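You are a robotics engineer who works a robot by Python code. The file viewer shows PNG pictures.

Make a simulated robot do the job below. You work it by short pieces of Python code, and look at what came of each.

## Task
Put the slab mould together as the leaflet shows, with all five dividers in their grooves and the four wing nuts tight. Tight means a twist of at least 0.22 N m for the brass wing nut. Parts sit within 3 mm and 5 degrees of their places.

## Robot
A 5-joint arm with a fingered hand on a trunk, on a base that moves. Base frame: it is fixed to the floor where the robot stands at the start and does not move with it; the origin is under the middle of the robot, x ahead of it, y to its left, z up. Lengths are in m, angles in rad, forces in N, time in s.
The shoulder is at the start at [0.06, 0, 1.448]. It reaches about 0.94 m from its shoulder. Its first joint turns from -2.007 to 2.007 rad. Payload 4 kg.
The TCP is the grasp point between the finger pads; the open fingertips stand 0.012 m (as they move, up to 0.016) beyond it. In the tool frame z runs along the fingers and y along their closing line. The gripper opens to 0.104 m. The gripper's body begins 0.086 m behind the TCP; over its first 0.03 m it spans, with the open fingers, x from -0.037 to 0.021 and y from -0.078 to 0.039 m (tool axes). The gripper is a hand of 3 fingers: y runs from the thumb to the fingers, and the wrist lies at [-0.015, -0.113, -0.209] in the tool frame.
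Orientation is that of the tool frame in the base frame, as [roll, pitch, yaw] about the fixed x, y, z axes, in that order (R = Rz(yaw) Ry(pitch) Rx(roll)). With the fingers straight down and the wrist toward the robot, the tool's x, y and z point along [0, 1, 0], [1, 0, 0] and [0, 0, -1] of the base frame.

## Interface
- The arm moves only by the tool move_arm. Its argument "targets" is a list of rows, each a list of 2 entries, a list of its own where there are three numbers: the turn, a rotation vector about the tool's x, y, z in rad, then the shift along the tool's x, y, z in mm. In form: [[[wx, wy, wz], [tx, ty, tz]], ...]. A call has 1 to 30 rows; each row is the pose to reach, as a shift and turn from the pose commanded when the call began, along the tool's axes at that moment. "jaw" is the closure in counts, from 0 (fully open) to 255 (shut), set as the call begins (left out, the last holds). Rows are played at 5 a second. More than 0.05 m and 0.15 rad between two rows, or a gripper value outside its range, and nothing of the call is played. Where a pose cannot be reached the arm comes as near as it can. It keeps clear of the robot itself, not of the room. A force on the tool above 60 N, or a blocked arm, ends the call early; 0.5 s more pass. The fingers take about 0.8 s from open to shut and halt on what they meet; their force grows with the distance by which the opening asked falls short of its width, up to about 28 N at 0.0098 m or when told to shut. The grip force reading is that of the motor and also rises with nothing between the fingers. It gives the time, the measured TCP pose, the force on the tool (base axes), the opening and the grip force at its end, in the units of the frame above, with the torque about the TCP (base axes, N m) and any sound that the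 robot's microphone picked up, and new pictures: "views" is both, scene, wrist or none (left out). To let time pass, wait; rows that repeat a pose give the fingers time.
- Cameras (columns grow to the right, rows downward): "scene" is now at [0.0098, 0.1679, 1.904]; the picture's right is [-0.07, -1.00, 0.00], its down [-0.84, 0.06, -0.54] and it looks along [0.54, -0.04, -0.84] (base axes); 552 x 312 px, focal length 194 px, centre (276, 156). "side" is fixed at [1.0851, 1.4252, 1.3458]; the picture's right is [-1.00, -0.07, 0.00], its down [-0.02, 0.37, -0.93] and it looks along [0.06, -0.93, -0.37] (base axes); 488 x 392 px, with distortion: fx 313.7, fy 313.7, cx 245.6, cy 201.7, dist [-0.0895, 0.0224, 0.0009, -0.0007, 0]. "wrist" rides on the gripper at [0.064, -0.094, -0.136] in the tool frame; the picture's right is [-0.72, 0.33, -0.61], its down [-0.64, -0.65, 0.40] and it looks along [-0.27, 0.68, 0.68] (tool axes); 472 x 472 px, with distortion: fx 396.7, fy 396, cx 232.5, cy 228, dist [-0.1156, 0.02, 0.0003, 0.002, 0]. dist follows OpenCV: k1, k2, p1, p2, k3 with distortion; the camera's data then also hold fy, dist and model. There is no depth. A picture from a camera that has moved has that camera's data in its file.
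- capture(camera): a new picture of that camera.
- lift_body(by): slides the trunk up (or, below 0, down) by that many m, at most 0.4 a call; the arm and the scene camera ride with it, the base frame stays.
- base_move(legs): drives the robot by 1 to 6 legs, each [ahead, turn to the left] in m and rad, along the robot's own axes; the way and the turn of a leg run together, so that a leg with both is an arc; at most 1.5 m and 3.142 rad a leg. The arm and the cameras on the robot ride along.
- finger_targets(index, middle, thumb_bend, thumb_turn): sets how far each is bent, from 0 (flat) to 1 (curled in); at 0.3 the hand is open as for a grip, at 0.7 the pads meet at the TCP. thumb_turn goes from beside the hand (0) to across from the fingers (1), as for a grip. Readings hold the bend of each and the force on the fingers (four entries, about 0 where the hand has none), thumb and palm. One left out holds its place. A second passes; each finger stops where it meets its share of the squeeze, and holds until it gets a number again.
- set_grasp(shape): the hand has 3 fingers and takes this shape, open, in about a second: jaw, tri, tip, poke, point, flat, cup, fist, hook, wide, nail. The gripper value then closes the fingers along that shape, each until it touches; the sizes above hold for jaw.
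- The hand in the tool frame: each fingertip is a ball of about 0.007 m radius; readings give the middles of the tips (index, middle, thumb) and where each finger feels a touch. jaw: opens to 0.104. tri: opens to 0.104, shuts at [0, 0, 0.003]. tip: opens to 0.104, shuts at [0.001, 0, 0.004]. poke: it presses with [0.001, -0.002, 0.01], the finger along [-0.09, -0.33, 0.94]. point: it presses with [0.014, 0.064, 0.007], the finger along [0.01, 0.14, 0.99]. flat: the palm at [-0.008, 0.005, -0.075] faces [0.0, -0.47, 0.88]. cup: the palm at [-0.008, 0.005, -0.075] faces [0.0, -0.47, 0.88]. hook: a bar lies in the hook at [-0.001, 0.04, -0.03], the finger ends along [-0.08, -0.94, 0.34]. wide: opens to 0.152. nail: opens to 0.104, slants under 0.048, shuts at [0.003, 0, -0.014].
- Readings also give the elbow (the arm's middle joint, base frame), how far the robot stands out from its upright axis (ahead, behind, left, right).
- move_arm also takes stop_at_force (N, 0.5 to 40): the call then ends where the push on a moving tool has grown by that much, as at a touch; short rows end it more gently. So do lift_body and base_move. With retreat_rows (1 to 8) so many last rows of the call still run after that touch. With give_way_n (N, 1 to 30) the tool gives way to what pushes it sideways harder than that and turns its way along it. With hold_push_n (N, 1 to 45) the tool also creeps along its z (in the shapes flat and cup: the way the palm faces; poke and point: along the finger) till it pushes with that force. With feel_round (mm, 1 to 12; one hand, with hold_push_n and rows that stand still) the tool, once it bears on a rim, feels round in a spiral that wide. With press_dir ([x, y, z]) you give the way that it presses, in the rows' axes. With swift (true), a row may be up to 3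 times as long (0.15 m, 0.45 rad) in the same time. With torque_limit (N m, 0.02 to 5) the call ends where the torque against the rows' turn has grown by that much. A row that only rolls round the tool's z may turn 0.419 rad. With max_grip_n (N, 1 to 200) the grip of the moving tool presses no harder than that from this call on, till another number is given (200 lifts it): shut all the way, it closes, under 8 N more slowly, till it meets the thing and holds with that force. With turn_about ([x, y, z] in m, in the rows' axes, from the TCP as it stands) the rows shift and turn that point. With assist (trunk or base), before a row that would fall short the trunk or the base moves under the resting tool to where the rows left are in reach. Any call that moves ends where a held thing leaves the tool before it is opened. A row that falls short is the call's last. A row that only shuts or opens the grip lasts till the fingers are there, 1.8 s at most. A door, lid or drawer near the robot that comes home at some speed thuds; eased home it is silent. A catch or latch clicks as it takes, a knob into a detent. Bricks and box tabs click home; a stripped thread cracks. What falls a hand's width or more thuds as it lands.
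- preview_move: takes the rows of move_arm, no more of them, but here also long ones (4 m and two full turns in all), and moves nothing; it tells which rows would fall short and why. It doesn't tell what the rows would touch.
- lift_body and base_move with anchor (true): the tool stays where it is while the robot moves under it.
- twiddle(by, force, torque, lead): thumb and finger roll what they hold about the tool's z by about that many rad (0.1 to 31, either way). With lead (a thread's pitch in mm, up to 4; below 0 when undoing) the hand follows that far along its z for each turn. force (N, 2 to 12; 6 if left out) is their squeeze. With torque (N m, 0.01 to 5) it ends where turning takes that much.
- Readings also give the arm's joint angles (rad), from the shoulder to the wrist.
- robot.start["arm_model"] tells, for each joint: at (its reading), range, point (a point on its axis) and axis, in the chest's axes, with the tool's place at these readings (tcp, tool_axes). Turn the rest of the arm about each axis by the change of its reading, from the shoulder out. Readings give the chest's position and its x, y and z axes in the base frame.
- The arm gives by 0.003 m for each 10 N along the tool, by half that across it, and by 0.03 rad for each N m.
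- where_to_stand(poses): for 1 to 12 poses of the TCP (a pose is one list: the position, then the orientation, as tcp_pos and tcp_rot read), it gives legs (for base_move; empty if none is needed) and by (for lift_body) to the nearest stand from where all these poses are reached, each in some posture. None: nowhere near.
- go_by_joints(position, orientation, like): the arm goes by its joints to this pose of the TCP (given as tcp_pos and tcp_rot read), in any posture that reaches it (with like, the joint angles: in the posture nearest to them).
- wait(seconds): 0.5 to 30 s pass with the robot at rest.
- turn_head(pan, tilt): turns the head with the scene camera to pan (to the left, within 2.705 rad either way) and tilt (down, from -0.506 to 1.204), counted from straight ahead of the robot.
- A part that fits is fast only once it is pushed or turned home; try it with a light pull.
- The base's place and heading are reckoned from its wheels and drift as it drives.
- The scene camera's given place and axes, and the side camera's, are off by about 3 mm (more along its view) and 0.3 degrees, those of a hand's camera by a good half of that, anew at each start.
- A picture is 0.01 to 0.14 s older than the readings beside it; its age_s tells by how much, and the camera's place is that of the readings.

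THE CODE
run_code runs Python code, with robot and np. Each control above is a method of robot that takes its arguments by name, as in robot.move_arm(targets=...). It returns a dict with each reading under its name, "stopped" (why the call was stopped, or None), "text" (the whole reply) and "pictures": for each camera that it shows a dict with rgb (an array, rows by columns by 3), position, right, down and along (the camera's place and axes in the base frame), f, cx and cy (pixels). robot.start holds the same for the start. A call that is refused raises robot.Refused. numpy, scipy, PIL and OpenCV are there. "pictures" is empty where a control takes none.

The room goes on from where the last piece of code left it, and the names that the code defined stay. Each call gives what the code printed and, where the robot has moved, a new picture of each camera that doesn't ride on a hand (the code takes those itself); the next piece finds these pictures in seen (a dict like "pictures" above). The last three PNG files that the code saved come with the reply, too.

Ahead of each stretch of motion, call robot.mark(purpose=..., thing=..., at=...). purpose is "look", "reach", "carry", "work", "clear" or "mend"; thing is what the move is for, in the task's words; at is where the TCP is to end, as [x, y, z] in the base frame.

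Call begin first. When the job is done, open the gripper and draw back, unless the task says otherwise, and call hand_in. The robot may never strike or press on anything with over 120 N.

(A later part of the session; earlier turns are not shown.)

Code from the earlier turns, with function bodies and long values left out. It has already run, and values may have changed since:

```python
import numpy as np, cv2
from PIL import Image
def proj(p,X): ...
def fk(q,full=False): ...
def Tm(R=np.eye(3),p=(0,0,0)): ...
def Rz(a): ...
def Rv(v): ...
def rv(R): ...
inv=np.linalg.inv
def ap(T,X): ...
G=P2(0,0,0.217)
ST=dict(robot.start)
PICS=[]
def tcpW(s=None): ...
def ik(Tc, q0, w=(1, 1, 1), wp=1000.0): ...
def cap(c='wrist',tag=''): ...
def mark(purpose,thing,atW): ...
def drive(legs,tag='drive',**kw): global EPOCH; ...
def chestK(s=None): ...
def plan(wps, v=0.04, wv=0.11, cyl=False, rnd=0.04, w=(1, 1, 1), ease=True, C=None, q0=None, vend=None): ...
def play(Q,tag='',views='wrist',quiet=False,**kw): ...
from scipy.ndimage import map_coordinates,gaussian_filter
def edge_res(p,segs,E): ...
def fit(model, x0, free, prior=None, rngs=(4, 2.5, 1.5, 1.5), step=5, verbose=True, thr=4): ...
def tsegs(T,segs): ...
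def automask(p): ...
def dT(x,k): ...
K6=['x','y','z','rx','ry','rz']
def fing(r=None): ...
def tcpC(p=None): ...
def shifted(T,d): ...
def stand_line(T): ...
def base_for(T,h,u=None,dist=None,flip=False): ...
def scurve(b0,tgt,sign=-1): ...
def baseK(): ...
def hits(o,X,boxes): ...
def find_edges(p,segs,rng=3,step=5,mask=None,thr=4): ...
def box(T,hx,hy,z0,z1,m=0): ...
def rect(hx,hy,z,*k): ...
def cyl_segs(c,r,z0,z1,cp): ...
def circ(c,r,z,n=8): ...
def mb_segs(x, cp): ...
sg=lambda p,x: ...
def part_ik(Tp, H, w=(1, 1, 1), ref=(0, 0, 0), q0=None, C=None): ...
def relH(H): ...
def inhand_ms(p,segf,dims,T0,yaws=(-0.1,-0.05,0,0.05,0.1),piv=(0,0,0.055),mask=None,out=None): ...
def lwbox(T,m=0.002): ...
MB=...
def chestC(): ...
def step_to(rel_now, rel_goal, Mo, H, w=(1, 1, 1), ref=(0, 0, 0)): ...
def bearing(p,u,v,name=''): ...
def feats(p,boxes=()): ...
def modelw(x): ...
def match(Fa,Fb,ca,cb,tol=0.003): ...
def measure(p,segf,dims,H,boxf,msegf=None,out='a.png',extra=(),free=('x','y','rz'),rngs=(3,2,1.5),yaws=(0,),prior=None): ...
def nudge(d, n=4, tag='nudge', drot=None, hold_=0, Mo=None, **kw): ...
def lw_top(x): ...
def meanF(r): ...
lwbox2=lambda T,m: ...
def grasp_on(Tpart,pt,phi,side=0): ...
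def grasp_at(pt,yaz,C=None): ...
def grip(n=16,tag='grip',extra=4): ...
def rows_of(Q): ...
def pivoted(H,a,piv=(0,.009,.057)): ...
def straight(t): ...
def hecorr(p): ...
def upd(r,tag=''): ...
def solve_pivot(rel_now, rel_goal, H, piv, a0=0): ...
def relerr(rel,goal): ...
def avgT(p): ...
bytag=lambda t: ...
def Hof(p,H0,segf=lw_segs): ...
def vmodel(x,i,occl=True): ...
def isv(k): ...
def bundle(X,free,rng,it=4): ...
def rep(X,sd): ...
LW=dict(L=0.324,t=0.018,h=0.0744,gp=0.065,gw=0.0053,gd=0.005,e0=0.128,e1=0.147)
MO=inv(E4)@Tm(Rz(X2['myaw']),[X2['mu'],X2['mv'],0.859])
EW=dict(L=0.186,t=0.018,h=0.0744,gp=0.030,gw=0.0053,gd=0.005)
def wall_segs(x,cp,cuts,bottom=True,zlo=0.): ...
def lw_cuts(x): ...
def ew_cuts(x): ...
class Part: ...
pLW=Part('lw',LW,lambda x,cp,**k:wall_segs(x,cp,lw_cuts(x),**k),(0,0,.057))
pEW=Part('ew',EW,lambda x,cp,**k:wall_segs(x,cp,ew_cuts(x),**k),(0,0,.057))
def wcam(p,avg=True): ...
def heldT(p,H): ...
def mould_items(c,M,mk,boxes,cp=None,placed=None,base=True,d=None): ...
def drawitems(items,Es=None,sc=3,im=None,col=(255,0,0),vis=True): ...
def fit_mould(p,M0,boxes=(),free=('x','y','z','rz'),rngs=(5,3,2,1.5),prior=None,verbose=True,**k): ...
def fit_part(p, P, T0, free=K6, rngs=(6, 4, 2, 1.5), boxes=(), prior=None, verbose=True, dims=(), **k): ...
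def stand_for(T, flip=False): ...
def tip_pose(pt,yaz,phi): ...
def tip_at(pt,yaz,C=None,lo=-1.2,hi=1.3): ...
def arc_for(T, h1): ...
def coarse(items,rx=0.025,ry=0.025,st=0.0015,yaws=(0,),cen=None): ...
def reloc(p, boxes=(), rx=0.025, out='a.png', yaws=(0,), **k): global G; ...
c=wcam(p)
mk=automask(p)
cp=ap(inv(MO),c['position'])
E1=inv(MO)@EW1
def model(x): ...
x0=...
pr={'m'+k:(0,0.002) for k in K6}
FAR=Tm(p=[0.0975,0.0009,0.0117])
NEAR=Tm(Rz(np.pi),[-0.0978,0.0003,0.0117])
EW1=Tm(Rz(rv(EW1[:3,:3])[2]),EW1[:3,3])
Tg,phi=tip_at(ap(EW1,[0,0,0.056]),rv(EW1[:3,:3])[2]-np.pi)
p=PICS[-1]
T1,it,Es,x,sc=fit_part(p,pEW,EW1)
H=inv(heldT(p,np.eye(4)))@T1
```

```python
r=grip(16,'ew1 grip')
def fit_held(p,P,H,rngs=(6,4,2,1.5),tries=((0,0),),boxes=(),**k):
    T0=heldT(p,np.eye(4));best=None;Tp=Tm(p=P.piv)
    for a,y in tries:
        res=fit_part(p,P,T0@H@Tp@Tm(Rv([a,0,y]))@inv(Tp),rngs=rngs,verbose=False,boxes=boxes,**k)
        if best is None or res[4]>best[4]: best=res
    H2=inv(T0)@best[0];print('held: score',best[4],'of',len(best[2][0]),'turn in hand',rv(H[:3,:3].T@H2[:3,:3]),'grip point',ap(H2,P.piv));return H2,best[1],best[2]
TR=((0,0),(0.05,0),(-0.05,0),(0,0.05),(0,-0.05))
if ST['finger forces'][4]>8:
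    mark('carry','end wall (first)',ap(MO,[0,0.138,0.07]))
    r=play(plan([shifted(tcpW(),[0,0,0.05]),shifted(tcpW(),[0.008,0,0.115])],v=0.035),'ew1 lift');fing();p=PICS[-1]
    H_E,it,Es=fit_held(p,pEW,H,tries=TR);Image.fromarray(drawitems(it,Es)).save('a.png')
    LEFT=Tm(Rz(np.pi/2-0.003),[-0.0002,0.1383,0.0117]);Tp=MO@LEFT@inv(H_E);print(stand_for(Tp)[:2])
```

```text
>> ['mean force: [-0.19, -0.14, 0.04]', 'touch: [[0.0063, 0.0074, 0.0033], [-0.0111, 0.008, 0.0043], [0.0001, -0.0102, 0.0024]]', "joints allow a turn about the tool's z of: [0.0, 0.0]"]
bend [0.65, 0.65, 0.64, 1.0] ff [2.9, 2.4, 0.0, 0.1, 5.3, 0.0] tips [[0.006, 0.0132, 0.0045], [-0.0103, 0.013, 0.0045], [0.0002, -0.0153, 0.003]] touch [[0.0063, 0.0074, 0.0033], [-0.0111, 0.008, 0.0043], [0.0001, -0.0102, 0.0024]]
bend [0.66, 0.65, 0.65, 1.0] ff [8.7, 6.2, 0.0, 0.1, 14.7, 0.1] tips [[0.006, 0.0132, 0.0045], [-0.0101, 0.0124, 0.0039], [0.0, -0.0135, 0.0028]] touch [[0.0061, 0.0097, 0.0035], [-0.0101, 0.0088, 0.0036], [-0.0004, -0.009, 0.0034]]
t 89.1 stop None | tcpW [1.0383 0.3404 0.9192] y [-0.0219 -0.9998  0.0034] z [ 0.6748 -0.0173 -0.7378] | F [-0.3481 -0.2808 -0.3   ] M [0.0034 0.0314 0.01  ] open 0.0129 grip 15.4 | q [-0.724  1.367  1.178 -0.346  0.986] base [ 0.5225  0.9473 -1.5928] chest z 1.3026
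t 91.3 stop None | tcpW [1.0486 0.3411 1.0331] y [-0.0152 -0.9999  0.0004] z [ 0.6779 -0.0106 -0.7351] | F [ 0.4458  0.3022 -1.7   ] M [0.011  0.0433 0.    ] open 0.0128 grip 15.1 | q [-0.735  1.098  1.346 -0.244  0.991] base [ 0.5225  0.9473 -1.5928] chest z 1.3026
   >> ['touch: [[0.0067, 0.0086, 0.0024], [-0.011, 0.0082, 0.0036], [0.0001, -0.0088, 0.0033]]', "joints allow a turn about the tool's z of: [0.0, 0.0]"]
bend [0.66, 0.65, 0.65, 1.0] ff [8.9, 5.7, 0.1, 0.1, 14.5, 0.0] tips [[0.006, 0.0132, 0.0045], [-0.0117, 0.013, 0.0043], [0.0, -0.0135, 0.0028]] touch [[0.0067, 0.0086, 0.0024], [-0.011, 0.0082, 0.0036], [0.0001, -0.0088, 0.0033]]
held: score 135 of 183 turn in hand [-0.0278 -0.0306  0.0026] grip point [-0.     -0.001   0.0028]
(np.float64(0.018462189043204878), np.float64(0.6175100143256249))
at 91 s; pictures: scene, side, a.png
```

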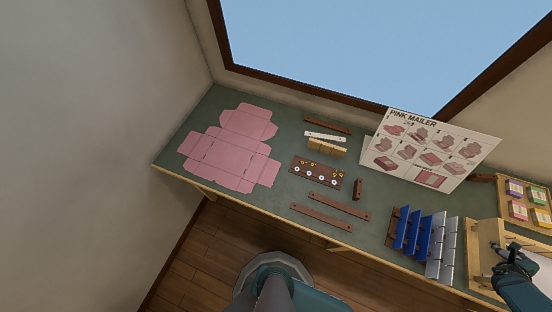

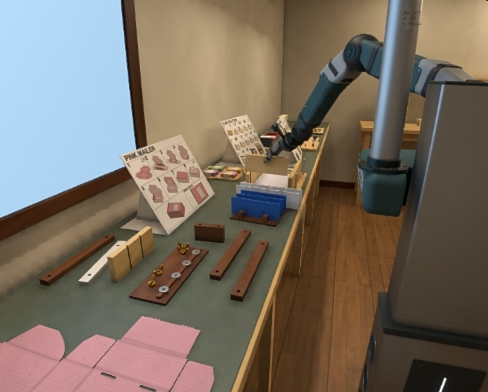

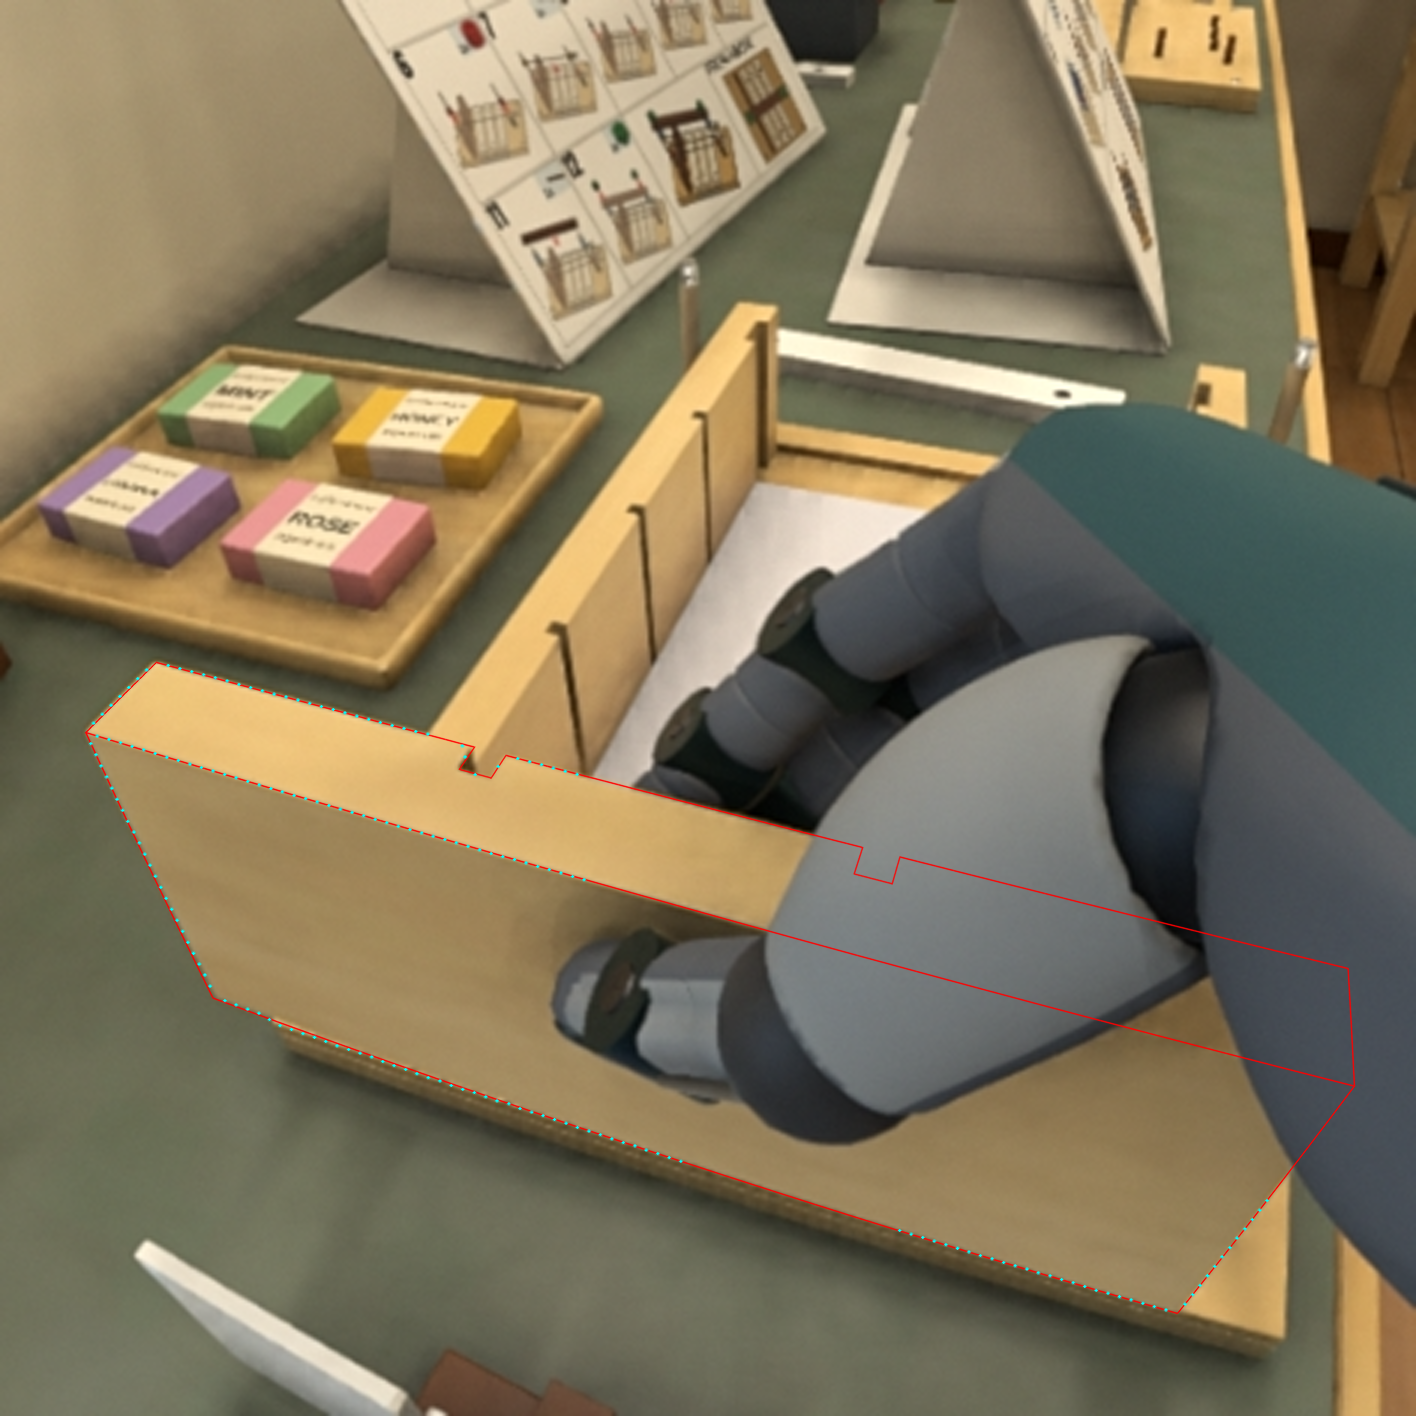

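```python
def look(p,P,H,out='a.png',tries=((0,0),),rngs=(3,2,1.5),goal=None,free=K6,mk=None,**k):
    # the held part against the mould, both from one picture
    H2,it,Es=fit_held(p,P,H,tries=tries,**k);Th=heldT(p,H2)
    M1,it2,Es2=fit_mould(p,MO,[P.box(Th,0.001)],free=free,rngs=rngs,prior={'x':(0,.002),'y':(0,.002),'rz':(0,.004)},verbose=False,**(mk or {}));rel=inv(M1)@Th
    d=inv(MO)@M1;res=np.concatenate([edge_res(c,S,E) for (c,S,m),E in zip(it2,Es2)])
    print('mould: n',[len(E) for E in Es2],'med %.2f'%np.median(np.abs(res)),'moved',d[:3,3],rv(d[:3,:3]))
    a=P.d['L']/2;print('ends',ap(rel,[[0,a,0],[0,-a,0]]).ravel(),'err',*(relerr(rel,goal) if goal is not None else ()))
    Image.fromarray(drawitems(it,Es,im=drawitems(it2,Es2),col=(0,0,255))).save(out)
    return H2,M1,rel
def up(T,dz): return Tm(p=[0,0,dz])@T
H_E,M1,rel=look(p,pEW,H_E,goal=LEFT)
for w_ in[(1,1,1),(0.3,1,3),(1,0.3,3)]: print(step_to(rel,up(LEFT,0.08),MO,H_E,w_)[2])
```

```text
held: score 135 of 183 turn in hand [-0. -0.  0.] grip point [-0.     -0.001   0.0028]
mould: n [139, 172, 9] med 0.10 moved [-0.0008 -0.0004  0.002 ] [-0.0035 -0.0012  0.0008]
ends [-0.094   0.2127  0.1111  0.0919  0.2139  0.1166] err [0.075  0.0011 0.1021] [-0.0294 -0.0357  0.0098]
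[ 0.0054  0.0044 -0.0086]
[ 0.0208  0.0015 -0.0003]
[ 0.0027  0.0239 -0.0005]
at 91 s; pictures: a.png
```

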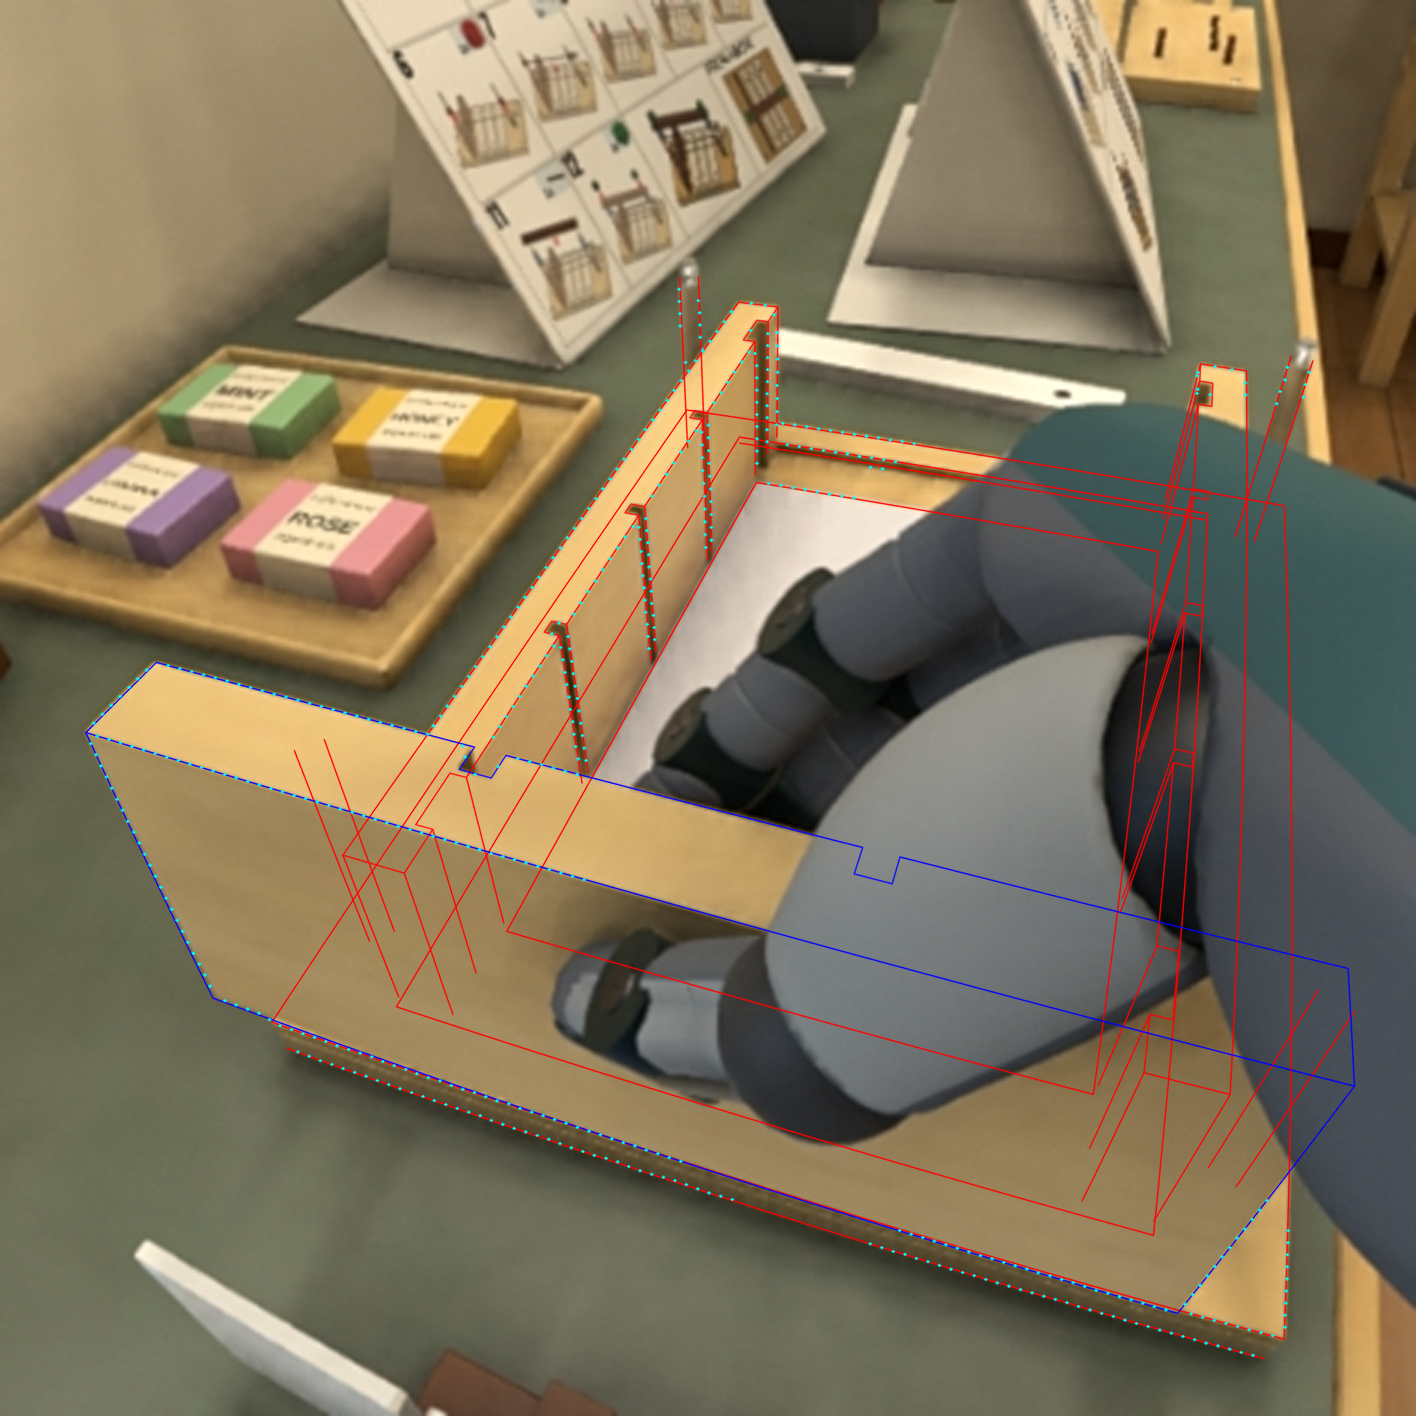

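```python
WE=(0.5,0.9,3)
def goto_rel(rel,goal,H,w=WE,via=(),v=0.02,tag='',hold_=1,rnd=0.01,ease=True,**kw):
    qs=[step_to(rel,g,MO,H,w) for g in list(via)+[goal]];print('left over',qs[-1][2])
    Q=plan([q[0] for q in qs],v=v,rnd=rnd,ease=ease);return play(Q+[Q[-1]]*hold_,tag,**kw)
r=goto_rel(rel,up(LEFT,0.0825),H_E,via=[Tm(p=[0,0.015,0.098])@LEFT],tag='ew1 over');p=PICS[-1]
H_E,M1,rel=look(p,pEW,H_E,goal=up(LEFT,0.0742))
```

```text
left over [ 0.0177  0.0044 -0.0008]
t 93.0 stop None | tcpW [1.049  0.2675 1.0146] y [-0.0273 -0.999   0.0365] z [ 0.6413 -0.0455 -0.7659] | F [-0.7938 -0.583  -1.1   ] M [-0.0021  0.0098  0.    ] open 0.0134 grip 16.1 | q [-0.679  1.292  0.977 -0.066  0.918] base [ 0.5225  0.9473 -1.5928] chest z 1.3026
   >> ['touch: [[0.0059, 0.0094, 0.004], [-0.0105, 0.0084, 0.0027], [0.0001, -0.0098, 0.0021]]', "joints allow a turn about the tool's z of: [0.0, 0.0]"]
held: score 164 of 173 turn in hand [ 0.0377  0.0014 -0.0325] grip point [ 0.0003 -0.0013  0.0027]
mould: n [267, 201, 18] med 0.13 moved [-0.0005 -0.0022  0.002 ] [-0.0047 -0.004   0.0011]
ends [-0.0954  0.1435  0.1011  0.0902  0.1364  0.0905] err [0.0016 0.0024 0.0099] [ 0.0565  0.0015 -0.0356]
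at 93 s; pictures: scene, side, a.png
```

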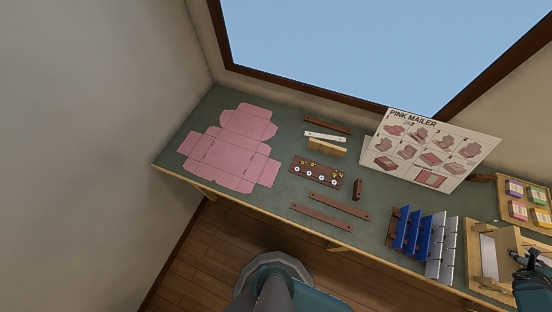

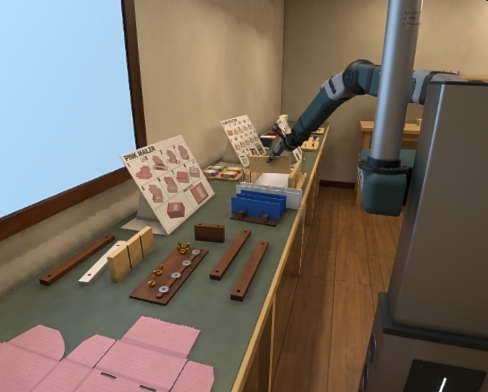

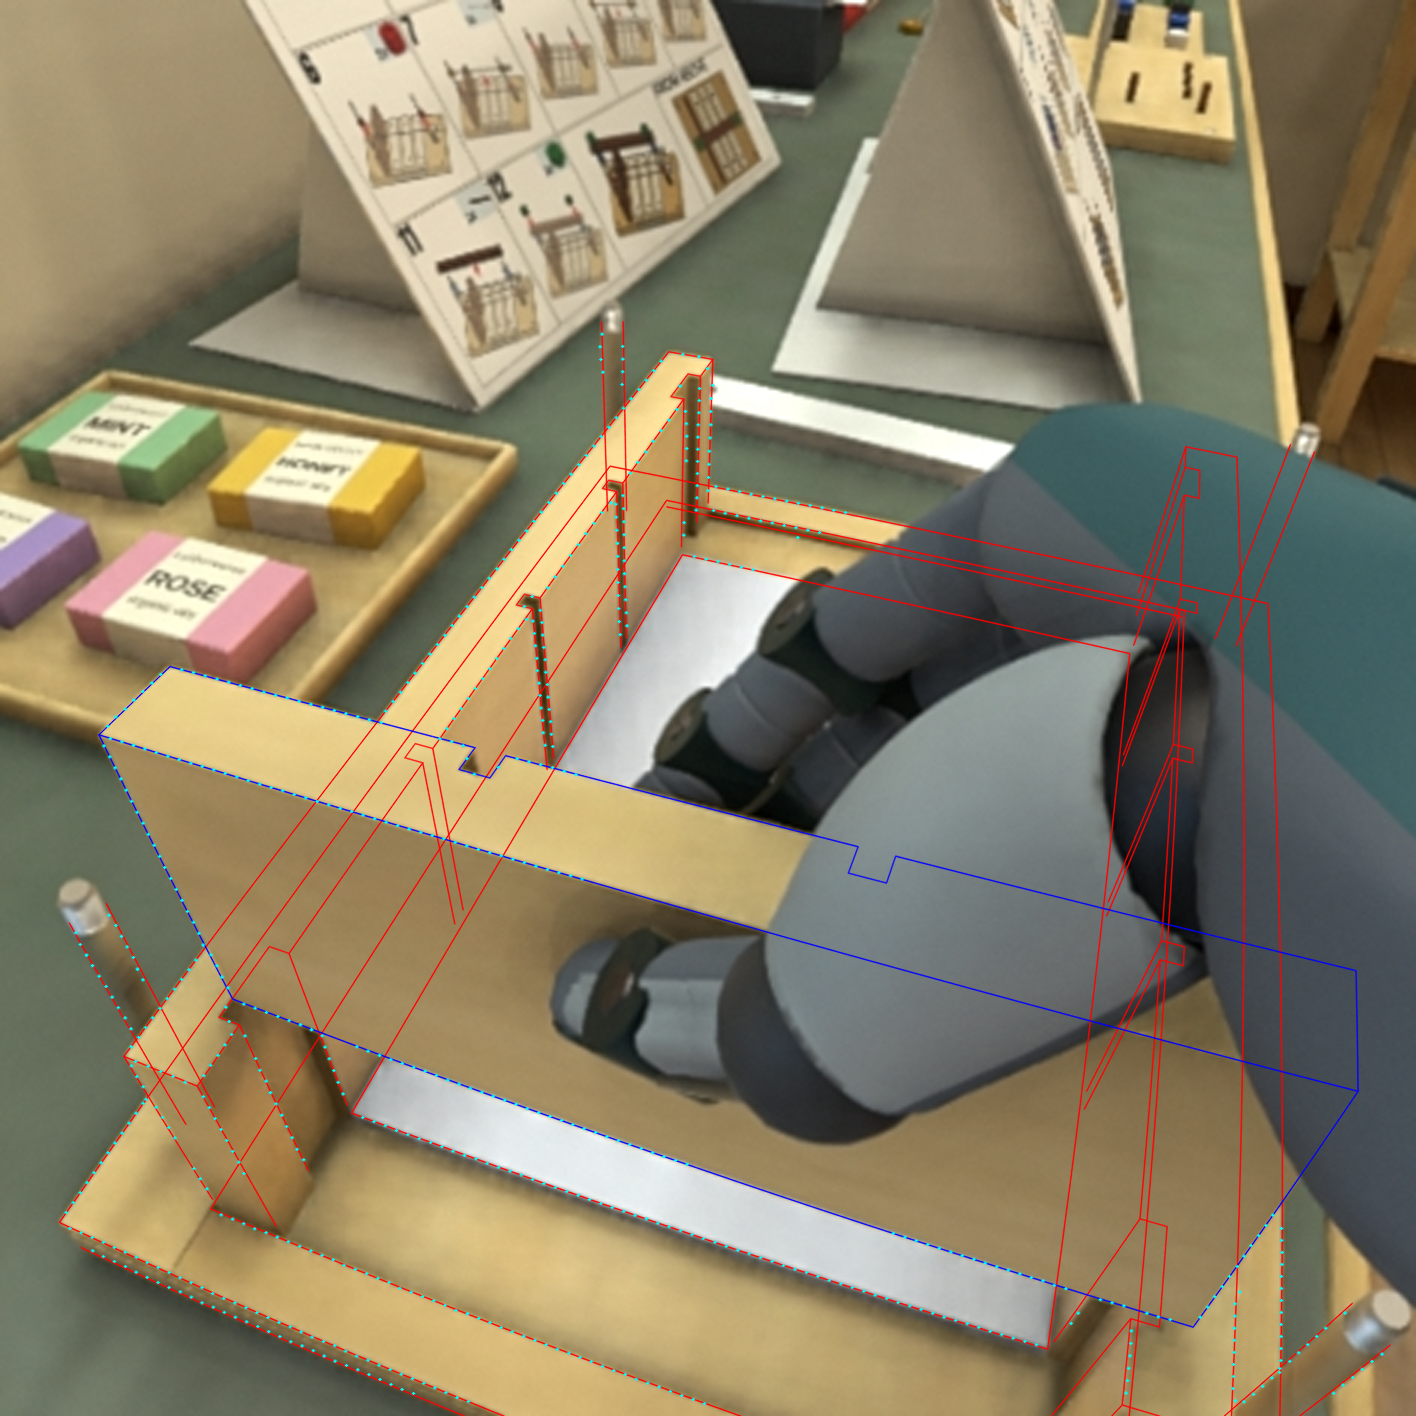

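```python
for w_ in[(1,1,1),(0.3,1,3),(1,0.3,3),WE]: print(step_to(rel,up(LEFT,0.078),MO,H_E,w_)[2])
def need(rel,goal,H):
    Tn=chestK()@fk(np.array(ST['joint angles']))@H;return Tn@inv(rel)@goal@inv(H)
print(stand_for(need(rel,LEFT,H_E))[:2])
```

```text
[ 0.026   0.0212 -0.0436]
[ 0.1038  0.0069 -0.0016]
[ 0.0155  0.1245 -0.003 ]
[ 0.0901  0.0206 -0.0039]
(np.float64(0.0835757007912029), np.float64(0.5660063429628114))
at 93 s; pictures: none, as the robot has not moved
```

```python
r=nudge([0,0,0.014],2,'ew1 up',views=None)
r=drive([[0.073,0]],'ew1 shift',anchor=True);print(r['text'].split('\n')[-1]);p=cap()
H_E,it,Es=fit_held(p,pEW,H_E,tries=TR);d=reloc(p,[pEW.box(heldT(p,H_E),0.002)],0.01,None,free=K6)
H_E,M1,rel=look(p,pEW,H_E,goal=up(LEFT,0.0742))
print(step_to(rel,up(LEFT,0.078),MO,H_E,WE)[2])
```

```text
t 93.9 stop None | tcpW [1.0481 0.268  1.0285] y [-0.0273 -0.999   0.0365] z [ 0.6413 -0.0455 -0.7659] | F [ 0.0304 -0.6075 -2.7   ] M [ 0.0021 -0.0098 -0.01  ] open 0.0134 grip 15.6 | q [-0.677  1.257  1.005 -0.061  0.918] base [ 0.5225  0.9473 -1.5928] chest z 1.3026
   >> ['touch: [[0.0059, 0.0082, 0.0042], [-0.0112, 0.0083, 0.0032], [0.0003, -0.0103, 0.0035]]', "joints allow a turn about the tool's z of: [0.0, 0.0]"]
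t 95.2 stop None | tcpW [1.0478 0.2676 1.0286] y [-0.0157 -0.9992  0.0357] z [ 0.6418 -0.0375 -0.7659] | F [ 0.5771  0.638  -2.1   ] M [0.   0.   0.01] open 0.0135 grip 16.2 | q [-0.691  1.216  1.089 -0.106  0.92 ] base [ 0.5166  0.9359 -1.5878] chest z 1.3037
cut short: leg 1
held: score 163 of 175 turn in hand [-0.0089  0.      0.0043] grip point [ 0.0002 -0.0013  0.0027]
Traceback (most recent call last):
  File "code62", line 4, in <module>
    H_E,it,Es=fit_held(p,pEW,H_E,tries=TR);d=reloc(p,[pEW.box(heldT(p,H_E),0.002)],0.01,None,free=K6)
                                             ~~~~~^^^^^^^^^^^^^^^^^^^^^^^^^^^^^^^^^^^^^^^^^^^^^^^^^^^
  File "code55", line 28, in reloc
    c=wcam(p);D,b=coarse(mould_items(c,MO,automask(p),list(boxes),**k),rx,rx,yaws=yaws)
                         ~~~~~~~~~~~^^^^^^^^^^^^^^^^^^^^^^^^^^^^^^^^^^
TypeError: mould_items() got an unexpected keyword argument 'free'
at 95 s; pictures: scene, side
```

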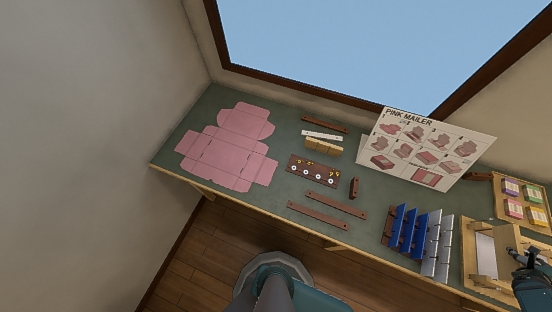

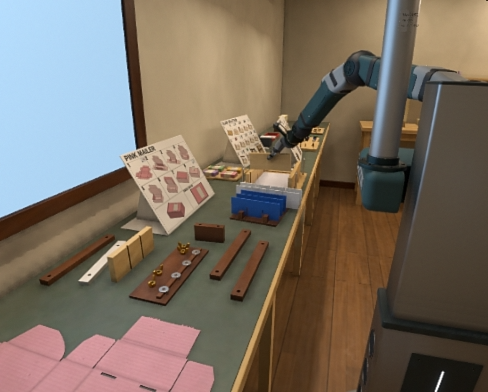

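```python
def reloc(p,boxes=(),rx=0.025,out='a.png',yaws=(0,),free=K6,**k):
    global G
    c=wcam(p);D,b=coarse(mould_items(c,MO,automask(p),list(boxes),**k),rx,rx,yaws=yaws)
    M1,it,Es=fit_mould(p,D@MO,boxes,free=free,rngs=(4,2.5,1.5),**k);d=inv(MO)@M1;print('drift',d[:3,3],rv(d[:3,:3]))
    if out: Image.fromarray(drawitems(it,Es)).save(out)
    # planar correction that is exact at the point the hand is over
    pt=ap(inv(M1),tcpW(p['st'])[:3,3]);pt[2]=0.08;R=Rz(-rv(d[:3,:3])[2]);t=ap(MO,pt)-R@ap(M1,pt);t[2]=0;G=Tm(R,t)@G
    for q_ in PICS:
        if q_['epoch']==p['epoch']: q_['G']=G.copy()
    return d
H_E,M1,rel=look(p,pEW,H_E,goal=up(LEFT,0.0742))
s=stand_for(need(rel,LEFT,H_E))[0]-0.010;print(s)
r=drive([[s,0]],'ew1 shift');p=cap()
H_E,it,Es=fit_held(p,pEW,H_E,tries=TR);d=reloc(p,[pEW.box(heldT(p,H_E),0.002)],0.008,None)
H_E,M1,rel=look(p,pEW,H_E,goal=up(LEFT,0.0742))
r=goto_rel(rel,up(LEFT,0.081),H_E,via=[Tm(p=[0,-0.008,0.094])@LEFT],tag='ew1 over');p=PICS[-1]
H_E,M1,rel=look(p,pEW,H_E,goal=up(LEFT,0.0742),tries=TR)
```

```text
held: score 163 of 175 turn in hand [ 0. -0. -0.] grip point [ 0.0002 -0.0013  0.0027]
mould: n [232, 188, 19] med 0.12 moved [-0.0004 -0.0008  0.0012] [-0.0021 -0.003   0.0035]
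ends [-0.0964  0.1416  0.1141  0.0894  0.1369  0.1055] err [0.0009 0.0033 0.0239] [ 0.0465  0.0032 -0.0224]
0.04912248731071495
t 96.8 stop None | tcpW [1.0465 0.2199 1.0298] y [-0.0147 -0.9993  0.0357] z [ 0.6419 -0.0368 -0.7659] | F [-0.3571  0.229  -1.9   ] M [-0.014   0.0174 -0.04  ] open 0.0135 grip 15.7 | q [-0.691  1.216  1.089 -0.106  0.92 ] base [ 0.5175  0.8837 -1.5908] chest z 1.3045
held: score 162 of 181 turn in hand [-0.0112  0.0025  0.0031] grip point [-0.     -0.0014  0.0028]
n [60, 194, 14] median |res| 0.09 px x=-0.0011(0.0001) y=0.0004(0.0001) z=0.0013(0.0001) rx=-0.0010(0.0006) ry=-0.0022(0.0010) rz=0.0042(0.0004)
drift [-0.0001 -0.      0.0013] [-0.001  -0.0022  0.0042]
held: score 161 of 181 turn in hand [ 0.  0. -0.] grip point [-0.     -0.0014  0.0028]
mould: n [62, 200, 17] med 0.09 moved [ 0.0002 -0.0001  0.0012] [-0.001  -0.0022 -0.    ]
ends [-0.096   0.0916  0.1131  0.0898  0.0874  0.1067] err [-0.0488  0.0027  0.024 ] [ 0.0345  0.007  -0.0193]
left over [ 0.0008  0.0002 -0.    ]
t 98.5 stop None | tcpW [1.0502 0.2667 1.0117] y [-0.0003 -0.9996  0.0273] z [ 0.6649 -0.0206 -0.7467] | F [-0.4889 -0.1047 -1.7   ] M [ 0.0035  0.0314 -0.02  ] open 0.0135 grip 16.4 | q [-0.731  1.162  1.283 -0.257  0.955] base [ 0.5209  0.8859 -1.595 ] chest z 1.3045
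   >> ['touch: [[0.0049, 0.0092, 0.0034], [-0.0106, 0.0079, 0.004], [0.0, -0.0094, 0.0038]]', "joints allow a turn about the tool's z of: [0.0, 0.0]"]
held: score 172 of 181 turn in hand [ 0.0013  0.0015 -0.0009] grip point [ 0.0001 -0.0015  0.0027]
mould: n [254, 201, 16] med 0.12 moved [-0.0003 -0.0008  0.0015] [-0.003  -0.0027 -0.0008]
ends [-0.0935  0.1385  0.0936  0.0925  0.138   0.0921] err [-0.      0.0003  0.0069] [ 0.0079 -0.0022  0.0006]
at 99 s; pictures: scene, side, a.png
```

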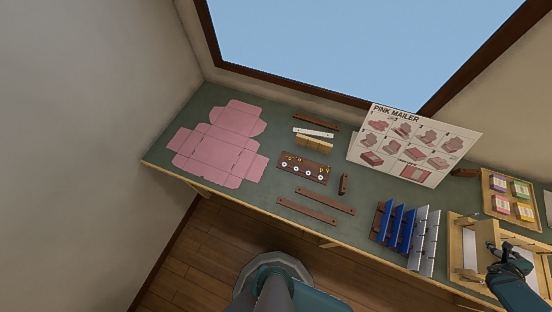

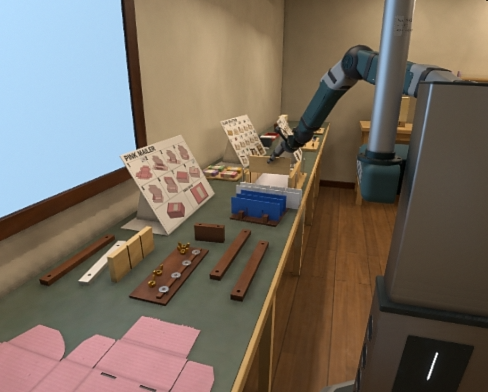

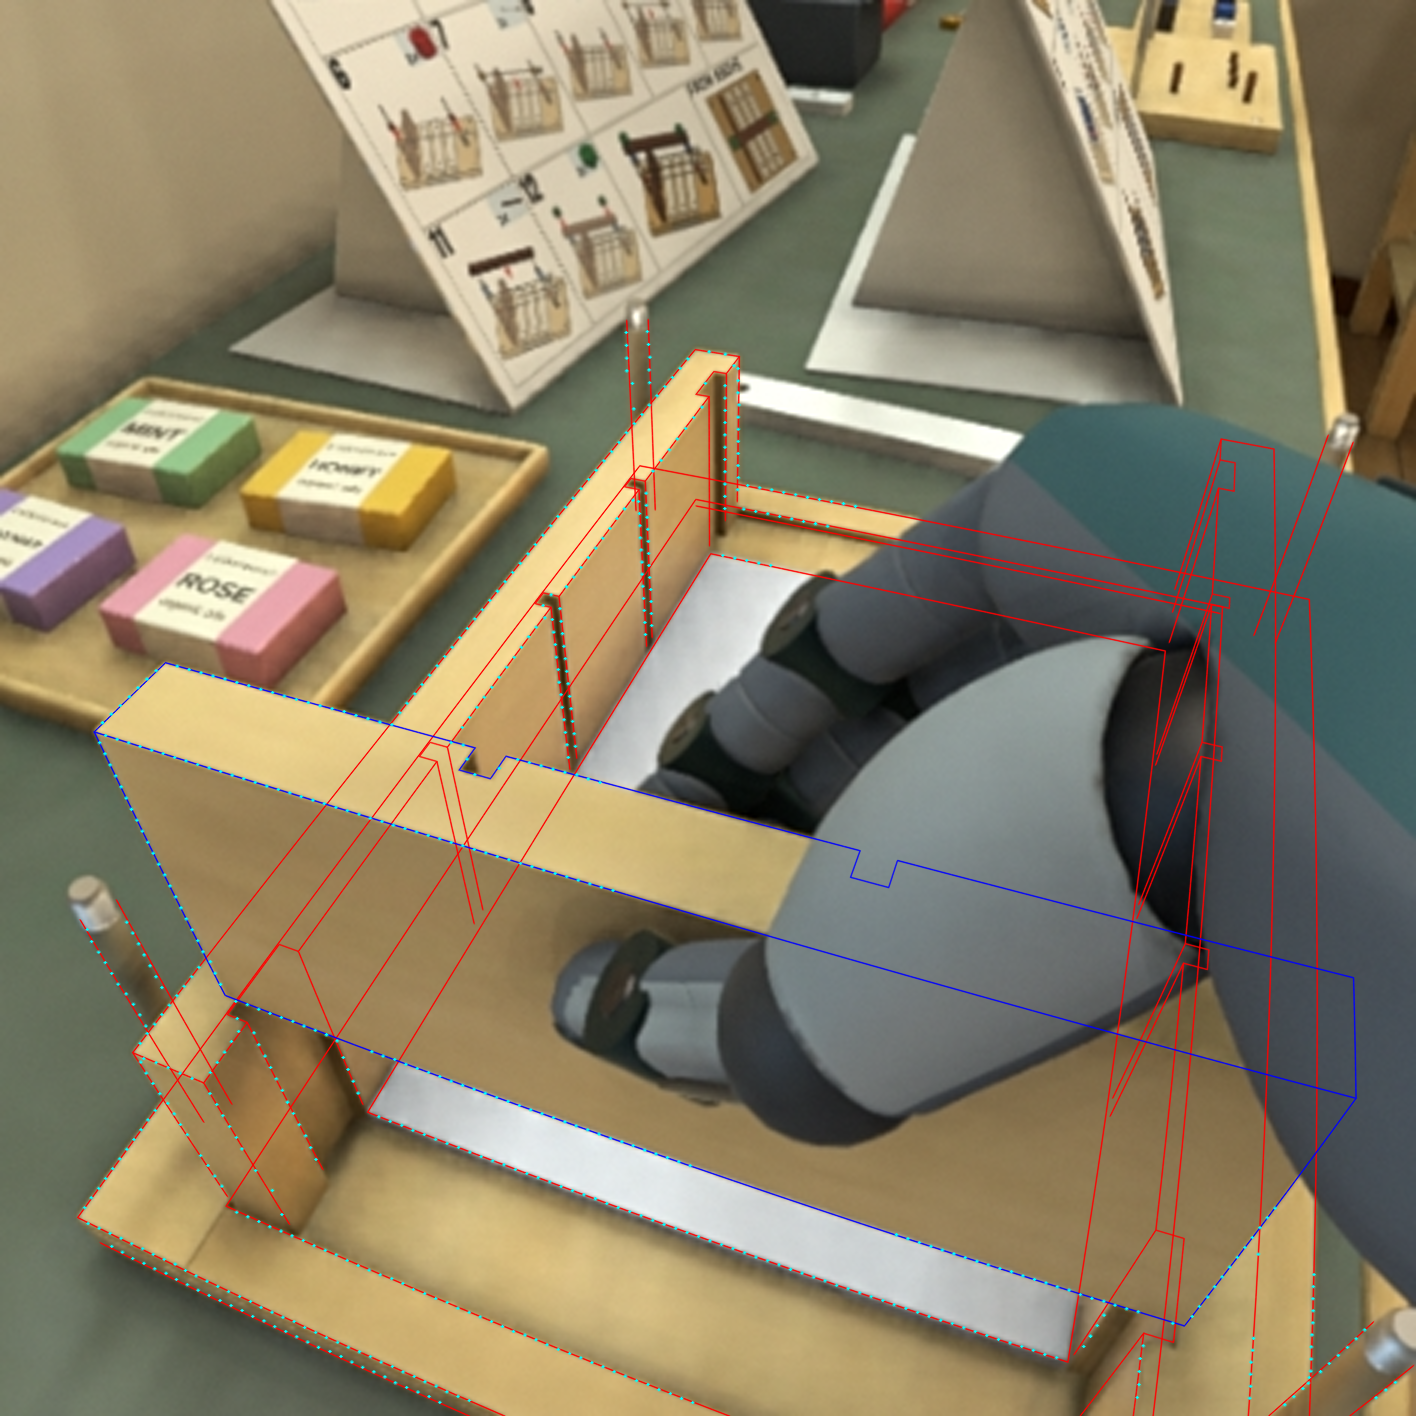

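```python
mark('work','end wall (first)',tcpW()[:3,3]+[0,0,-0.08])
r=nudge([0.0003,0.0001,-0.018],9,'ew1 enter',stop_at_force=3);p=PICS[-1];fing()
H_E,M1,rel=look(p,pEW,H_E,goal=up(LEFT,0.0742),tries=TR)
```

```text
t 100.6 stop None | tcpW [1.0506 0.2666 0.9944] y [ 0.001  -0.9997  0.0258] z [ 0.6649 -0.0186 -0.7467] | F [ 0.014   0.4121 -1.8   ] M [ 0.0119 -0.0077  0.02  ] open 0.0128 grip 15.9 | q [-0.731  1.208  1.251 -0.269  0.955] base [ 0.5209  0.886  -1.595 ] chest z 1.3045
   >> ['touch: [[0.0052, 0.007, 0.0037], [-0.0115, 0.0076, 0.0031], [-0.0002, -0.0099, 0.0028]]', "joints allow a turn about the tool's z of: [0.0, 0.0]"]
bend [0.67, 0.66, 0.65, 1.0] ff [8.1, 5.4, 0.0, 0.0, 14.3, 0.0] tips [[0.0045, 0.0129, 0.0019], [-0.0103, 0.0118, 0.0032], [-0.0003, -0.0147, 0.0036]] touch [[0.0052, 0.007, 0.0037], [-0.0115, 0.0076, 0.0031], [-0.0002, -0.0099, 0.0028]]
held: score 163 of 176 turn in hand [-0.0042 -0.0045  0.0001] grip point [-0.0001 -0.0018  0.0027]
mould: n [311, 214, 20] med 0.13 moved [0.0005 0.0007 0.0017] [-0.0027 -0.0033  0.0002]
ends [-0.0933  0.1384  0.0754  0.0927  0.1379  0.0747] err [-0.0001  0.0001 -0.0109] [ 0.0039 -0.008   0.0003]
at 101 s; pictures: scene, side, a.png
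```

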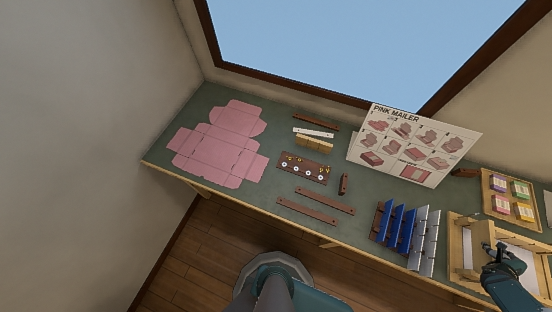

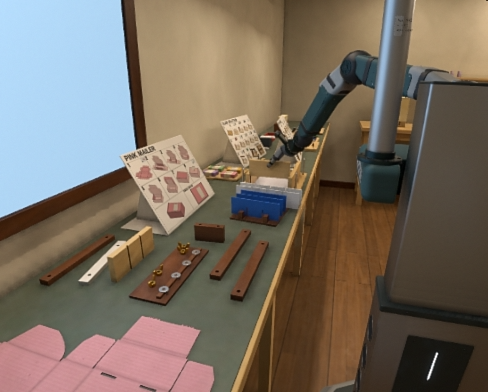

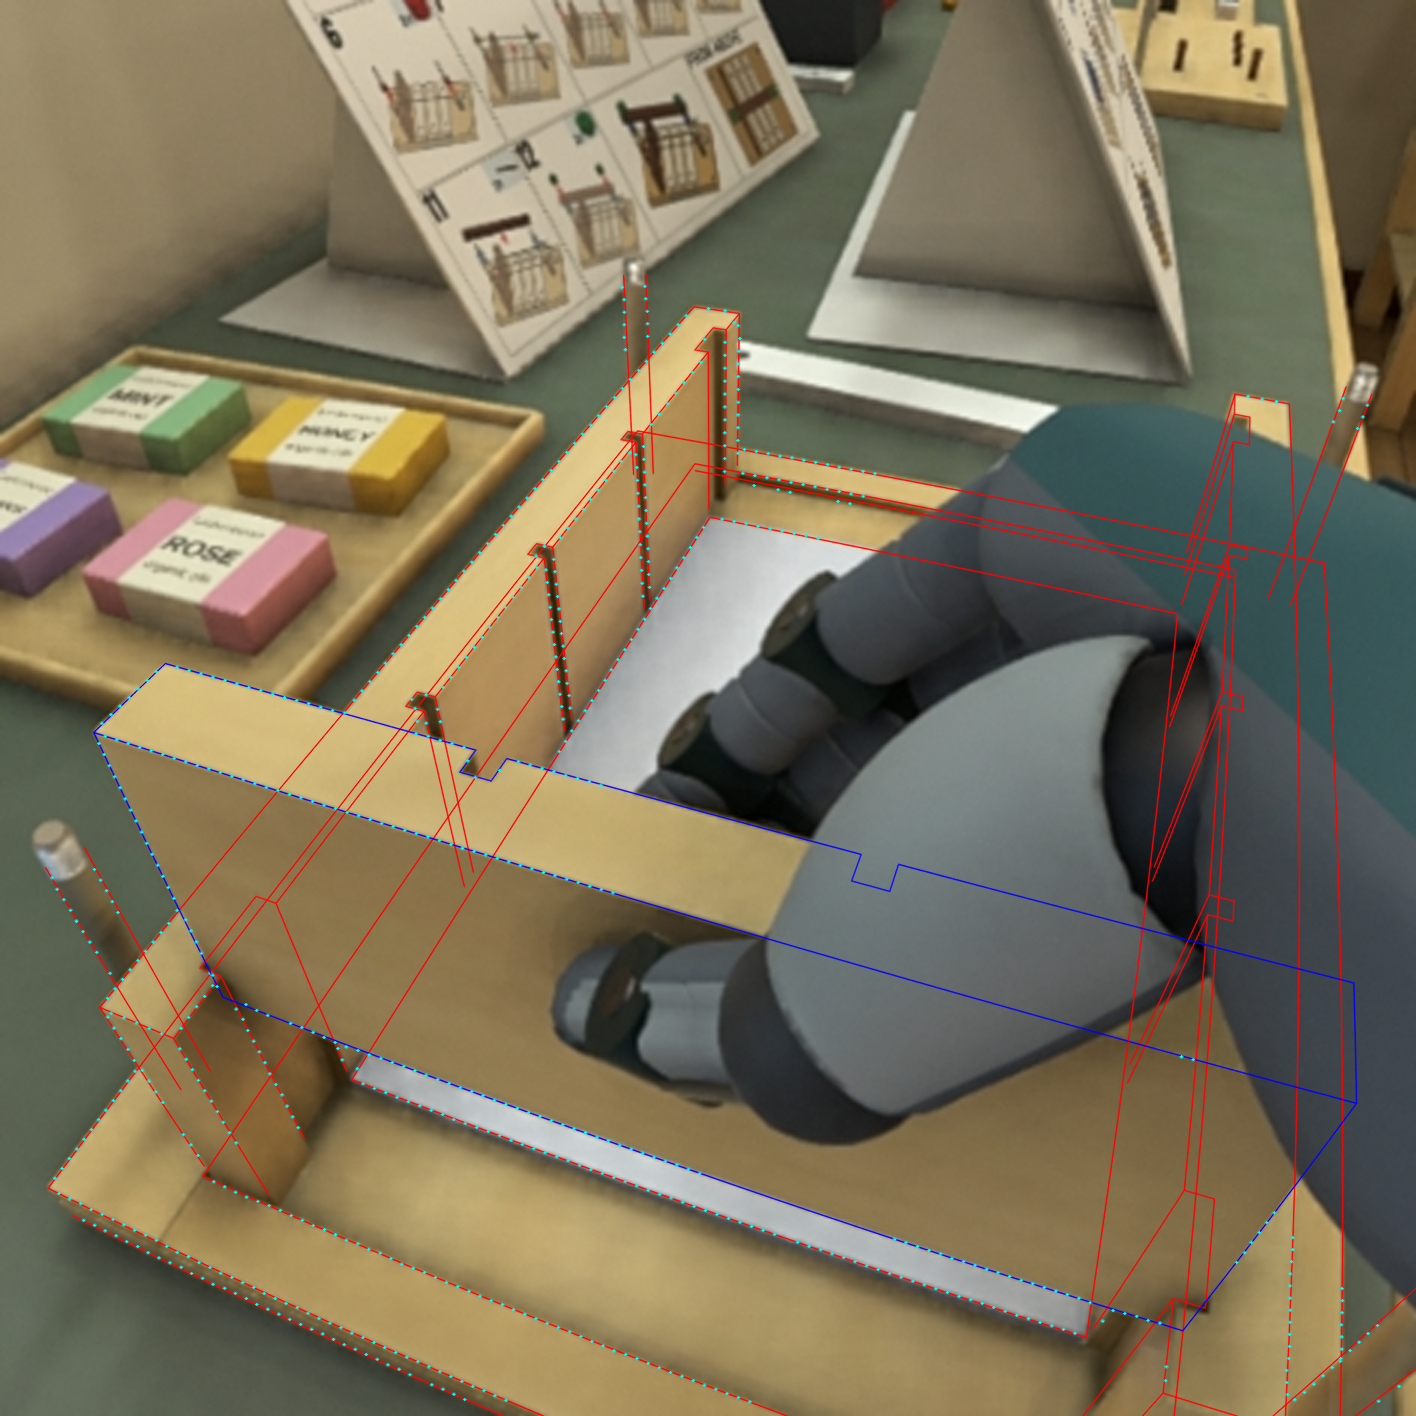

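```python
r=nudge([[0.0,0.0003,-0.058],[0,0.0003,-0.067]],[12,6][0],'ew1 down2',stop_at_force=5) if False else None
def glide(steps,tag='',hold_=0,**kw):
    # steps: list of (shift in the mould's axes from here, rows)
    C=chestK();q0=np.array(ST['joint angles']);T0=C@fk(q0);Q=[q0];prev=np.zeros(3)
    for dd,n in steps:
        dd=np.array(dd,float)
        for i in range(n): Q.append(ik(inv(C)@shifted(T0,MO[:3,:3]@(prev+(dd-prev)*(i+1)/n)),Q[-1])[0])
        prev=dd
    return play(Q+[Q[-1]]*hold_,tag,**kw)
r=glide([([0,0.0004,-0.058],12),([0,0.0004,-0.067],5)],'ew1 home',stop_at_force=5);p=PICS[-1];fing()
H_E,M1,rel=look(p,pEW,H_E,goal=LEFT,zlo=0.008)
```

```text
t 104.6 stop stopped in row 17: the force on the tool changed by as much as was asked; the commanded pose now lies on the row's line, as far along as the tool got | tcpW [1.0498 0.2666 0.9312] y [ 0.0012 -0.9994  0.0355] z [ 0.6673 -0.0256 -0.7443] | F [0.0559 0.2165 1.2   ] M [ 0.0021 -0.0098  0.06  ] open 0.0133 grip 16.3 | q [-0.731  1.368  1.133 -0.319  0.951] base [ 0.5209  0.8859 -1.595 ] chest z 1.3025
   >> ['touch: [[0.0065, 0.0081, 0.0035], [-0.0108, 0.0075, 0.0021], [0.0006, -0.0099, 0.0032]]', "joints allow a turn about the tool's z of: [0.0, 0.0]", "stopped in row 17: the force on the tool changed by as much as was asked; the commanded pose now lies on the row's line, as far along as the tool got"]
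bend [0.67, 0.67, 0.65, 1.0] ff [8.4, 6.3, 0.0, 0.0, 15.3, 0.1] tips [[0.0045, 0.0129, 0.0019], [-0.0103, 0.0118, 0.0032], [-0.0003, -0.0147, 0.0036]] touch [[0.0065, 0.0081, 0.0035], [-0.0108, 0.0075, 0.0021], [0.0006, -0.0099, 0.0032]]
held: score 106 of 114 turn in hand [-0.0021 -0.0141  0.0011] grip point [-0.0002 -0.0015  0.0035]
mould: n [374, 312, 76] med 0.16 moved [0.0005 0.0004 0.002 ] [-0.0056 -0.0023 -0.0013]
ends [-0.0928  0.1387  0.0109  0.0932  0.1387  0.0115] err [ 0.0004 -0.0004 -0.0005] [-0.0032 -0.0155  0.0027]
at 105 s; pictures: scene, side, a.png
```

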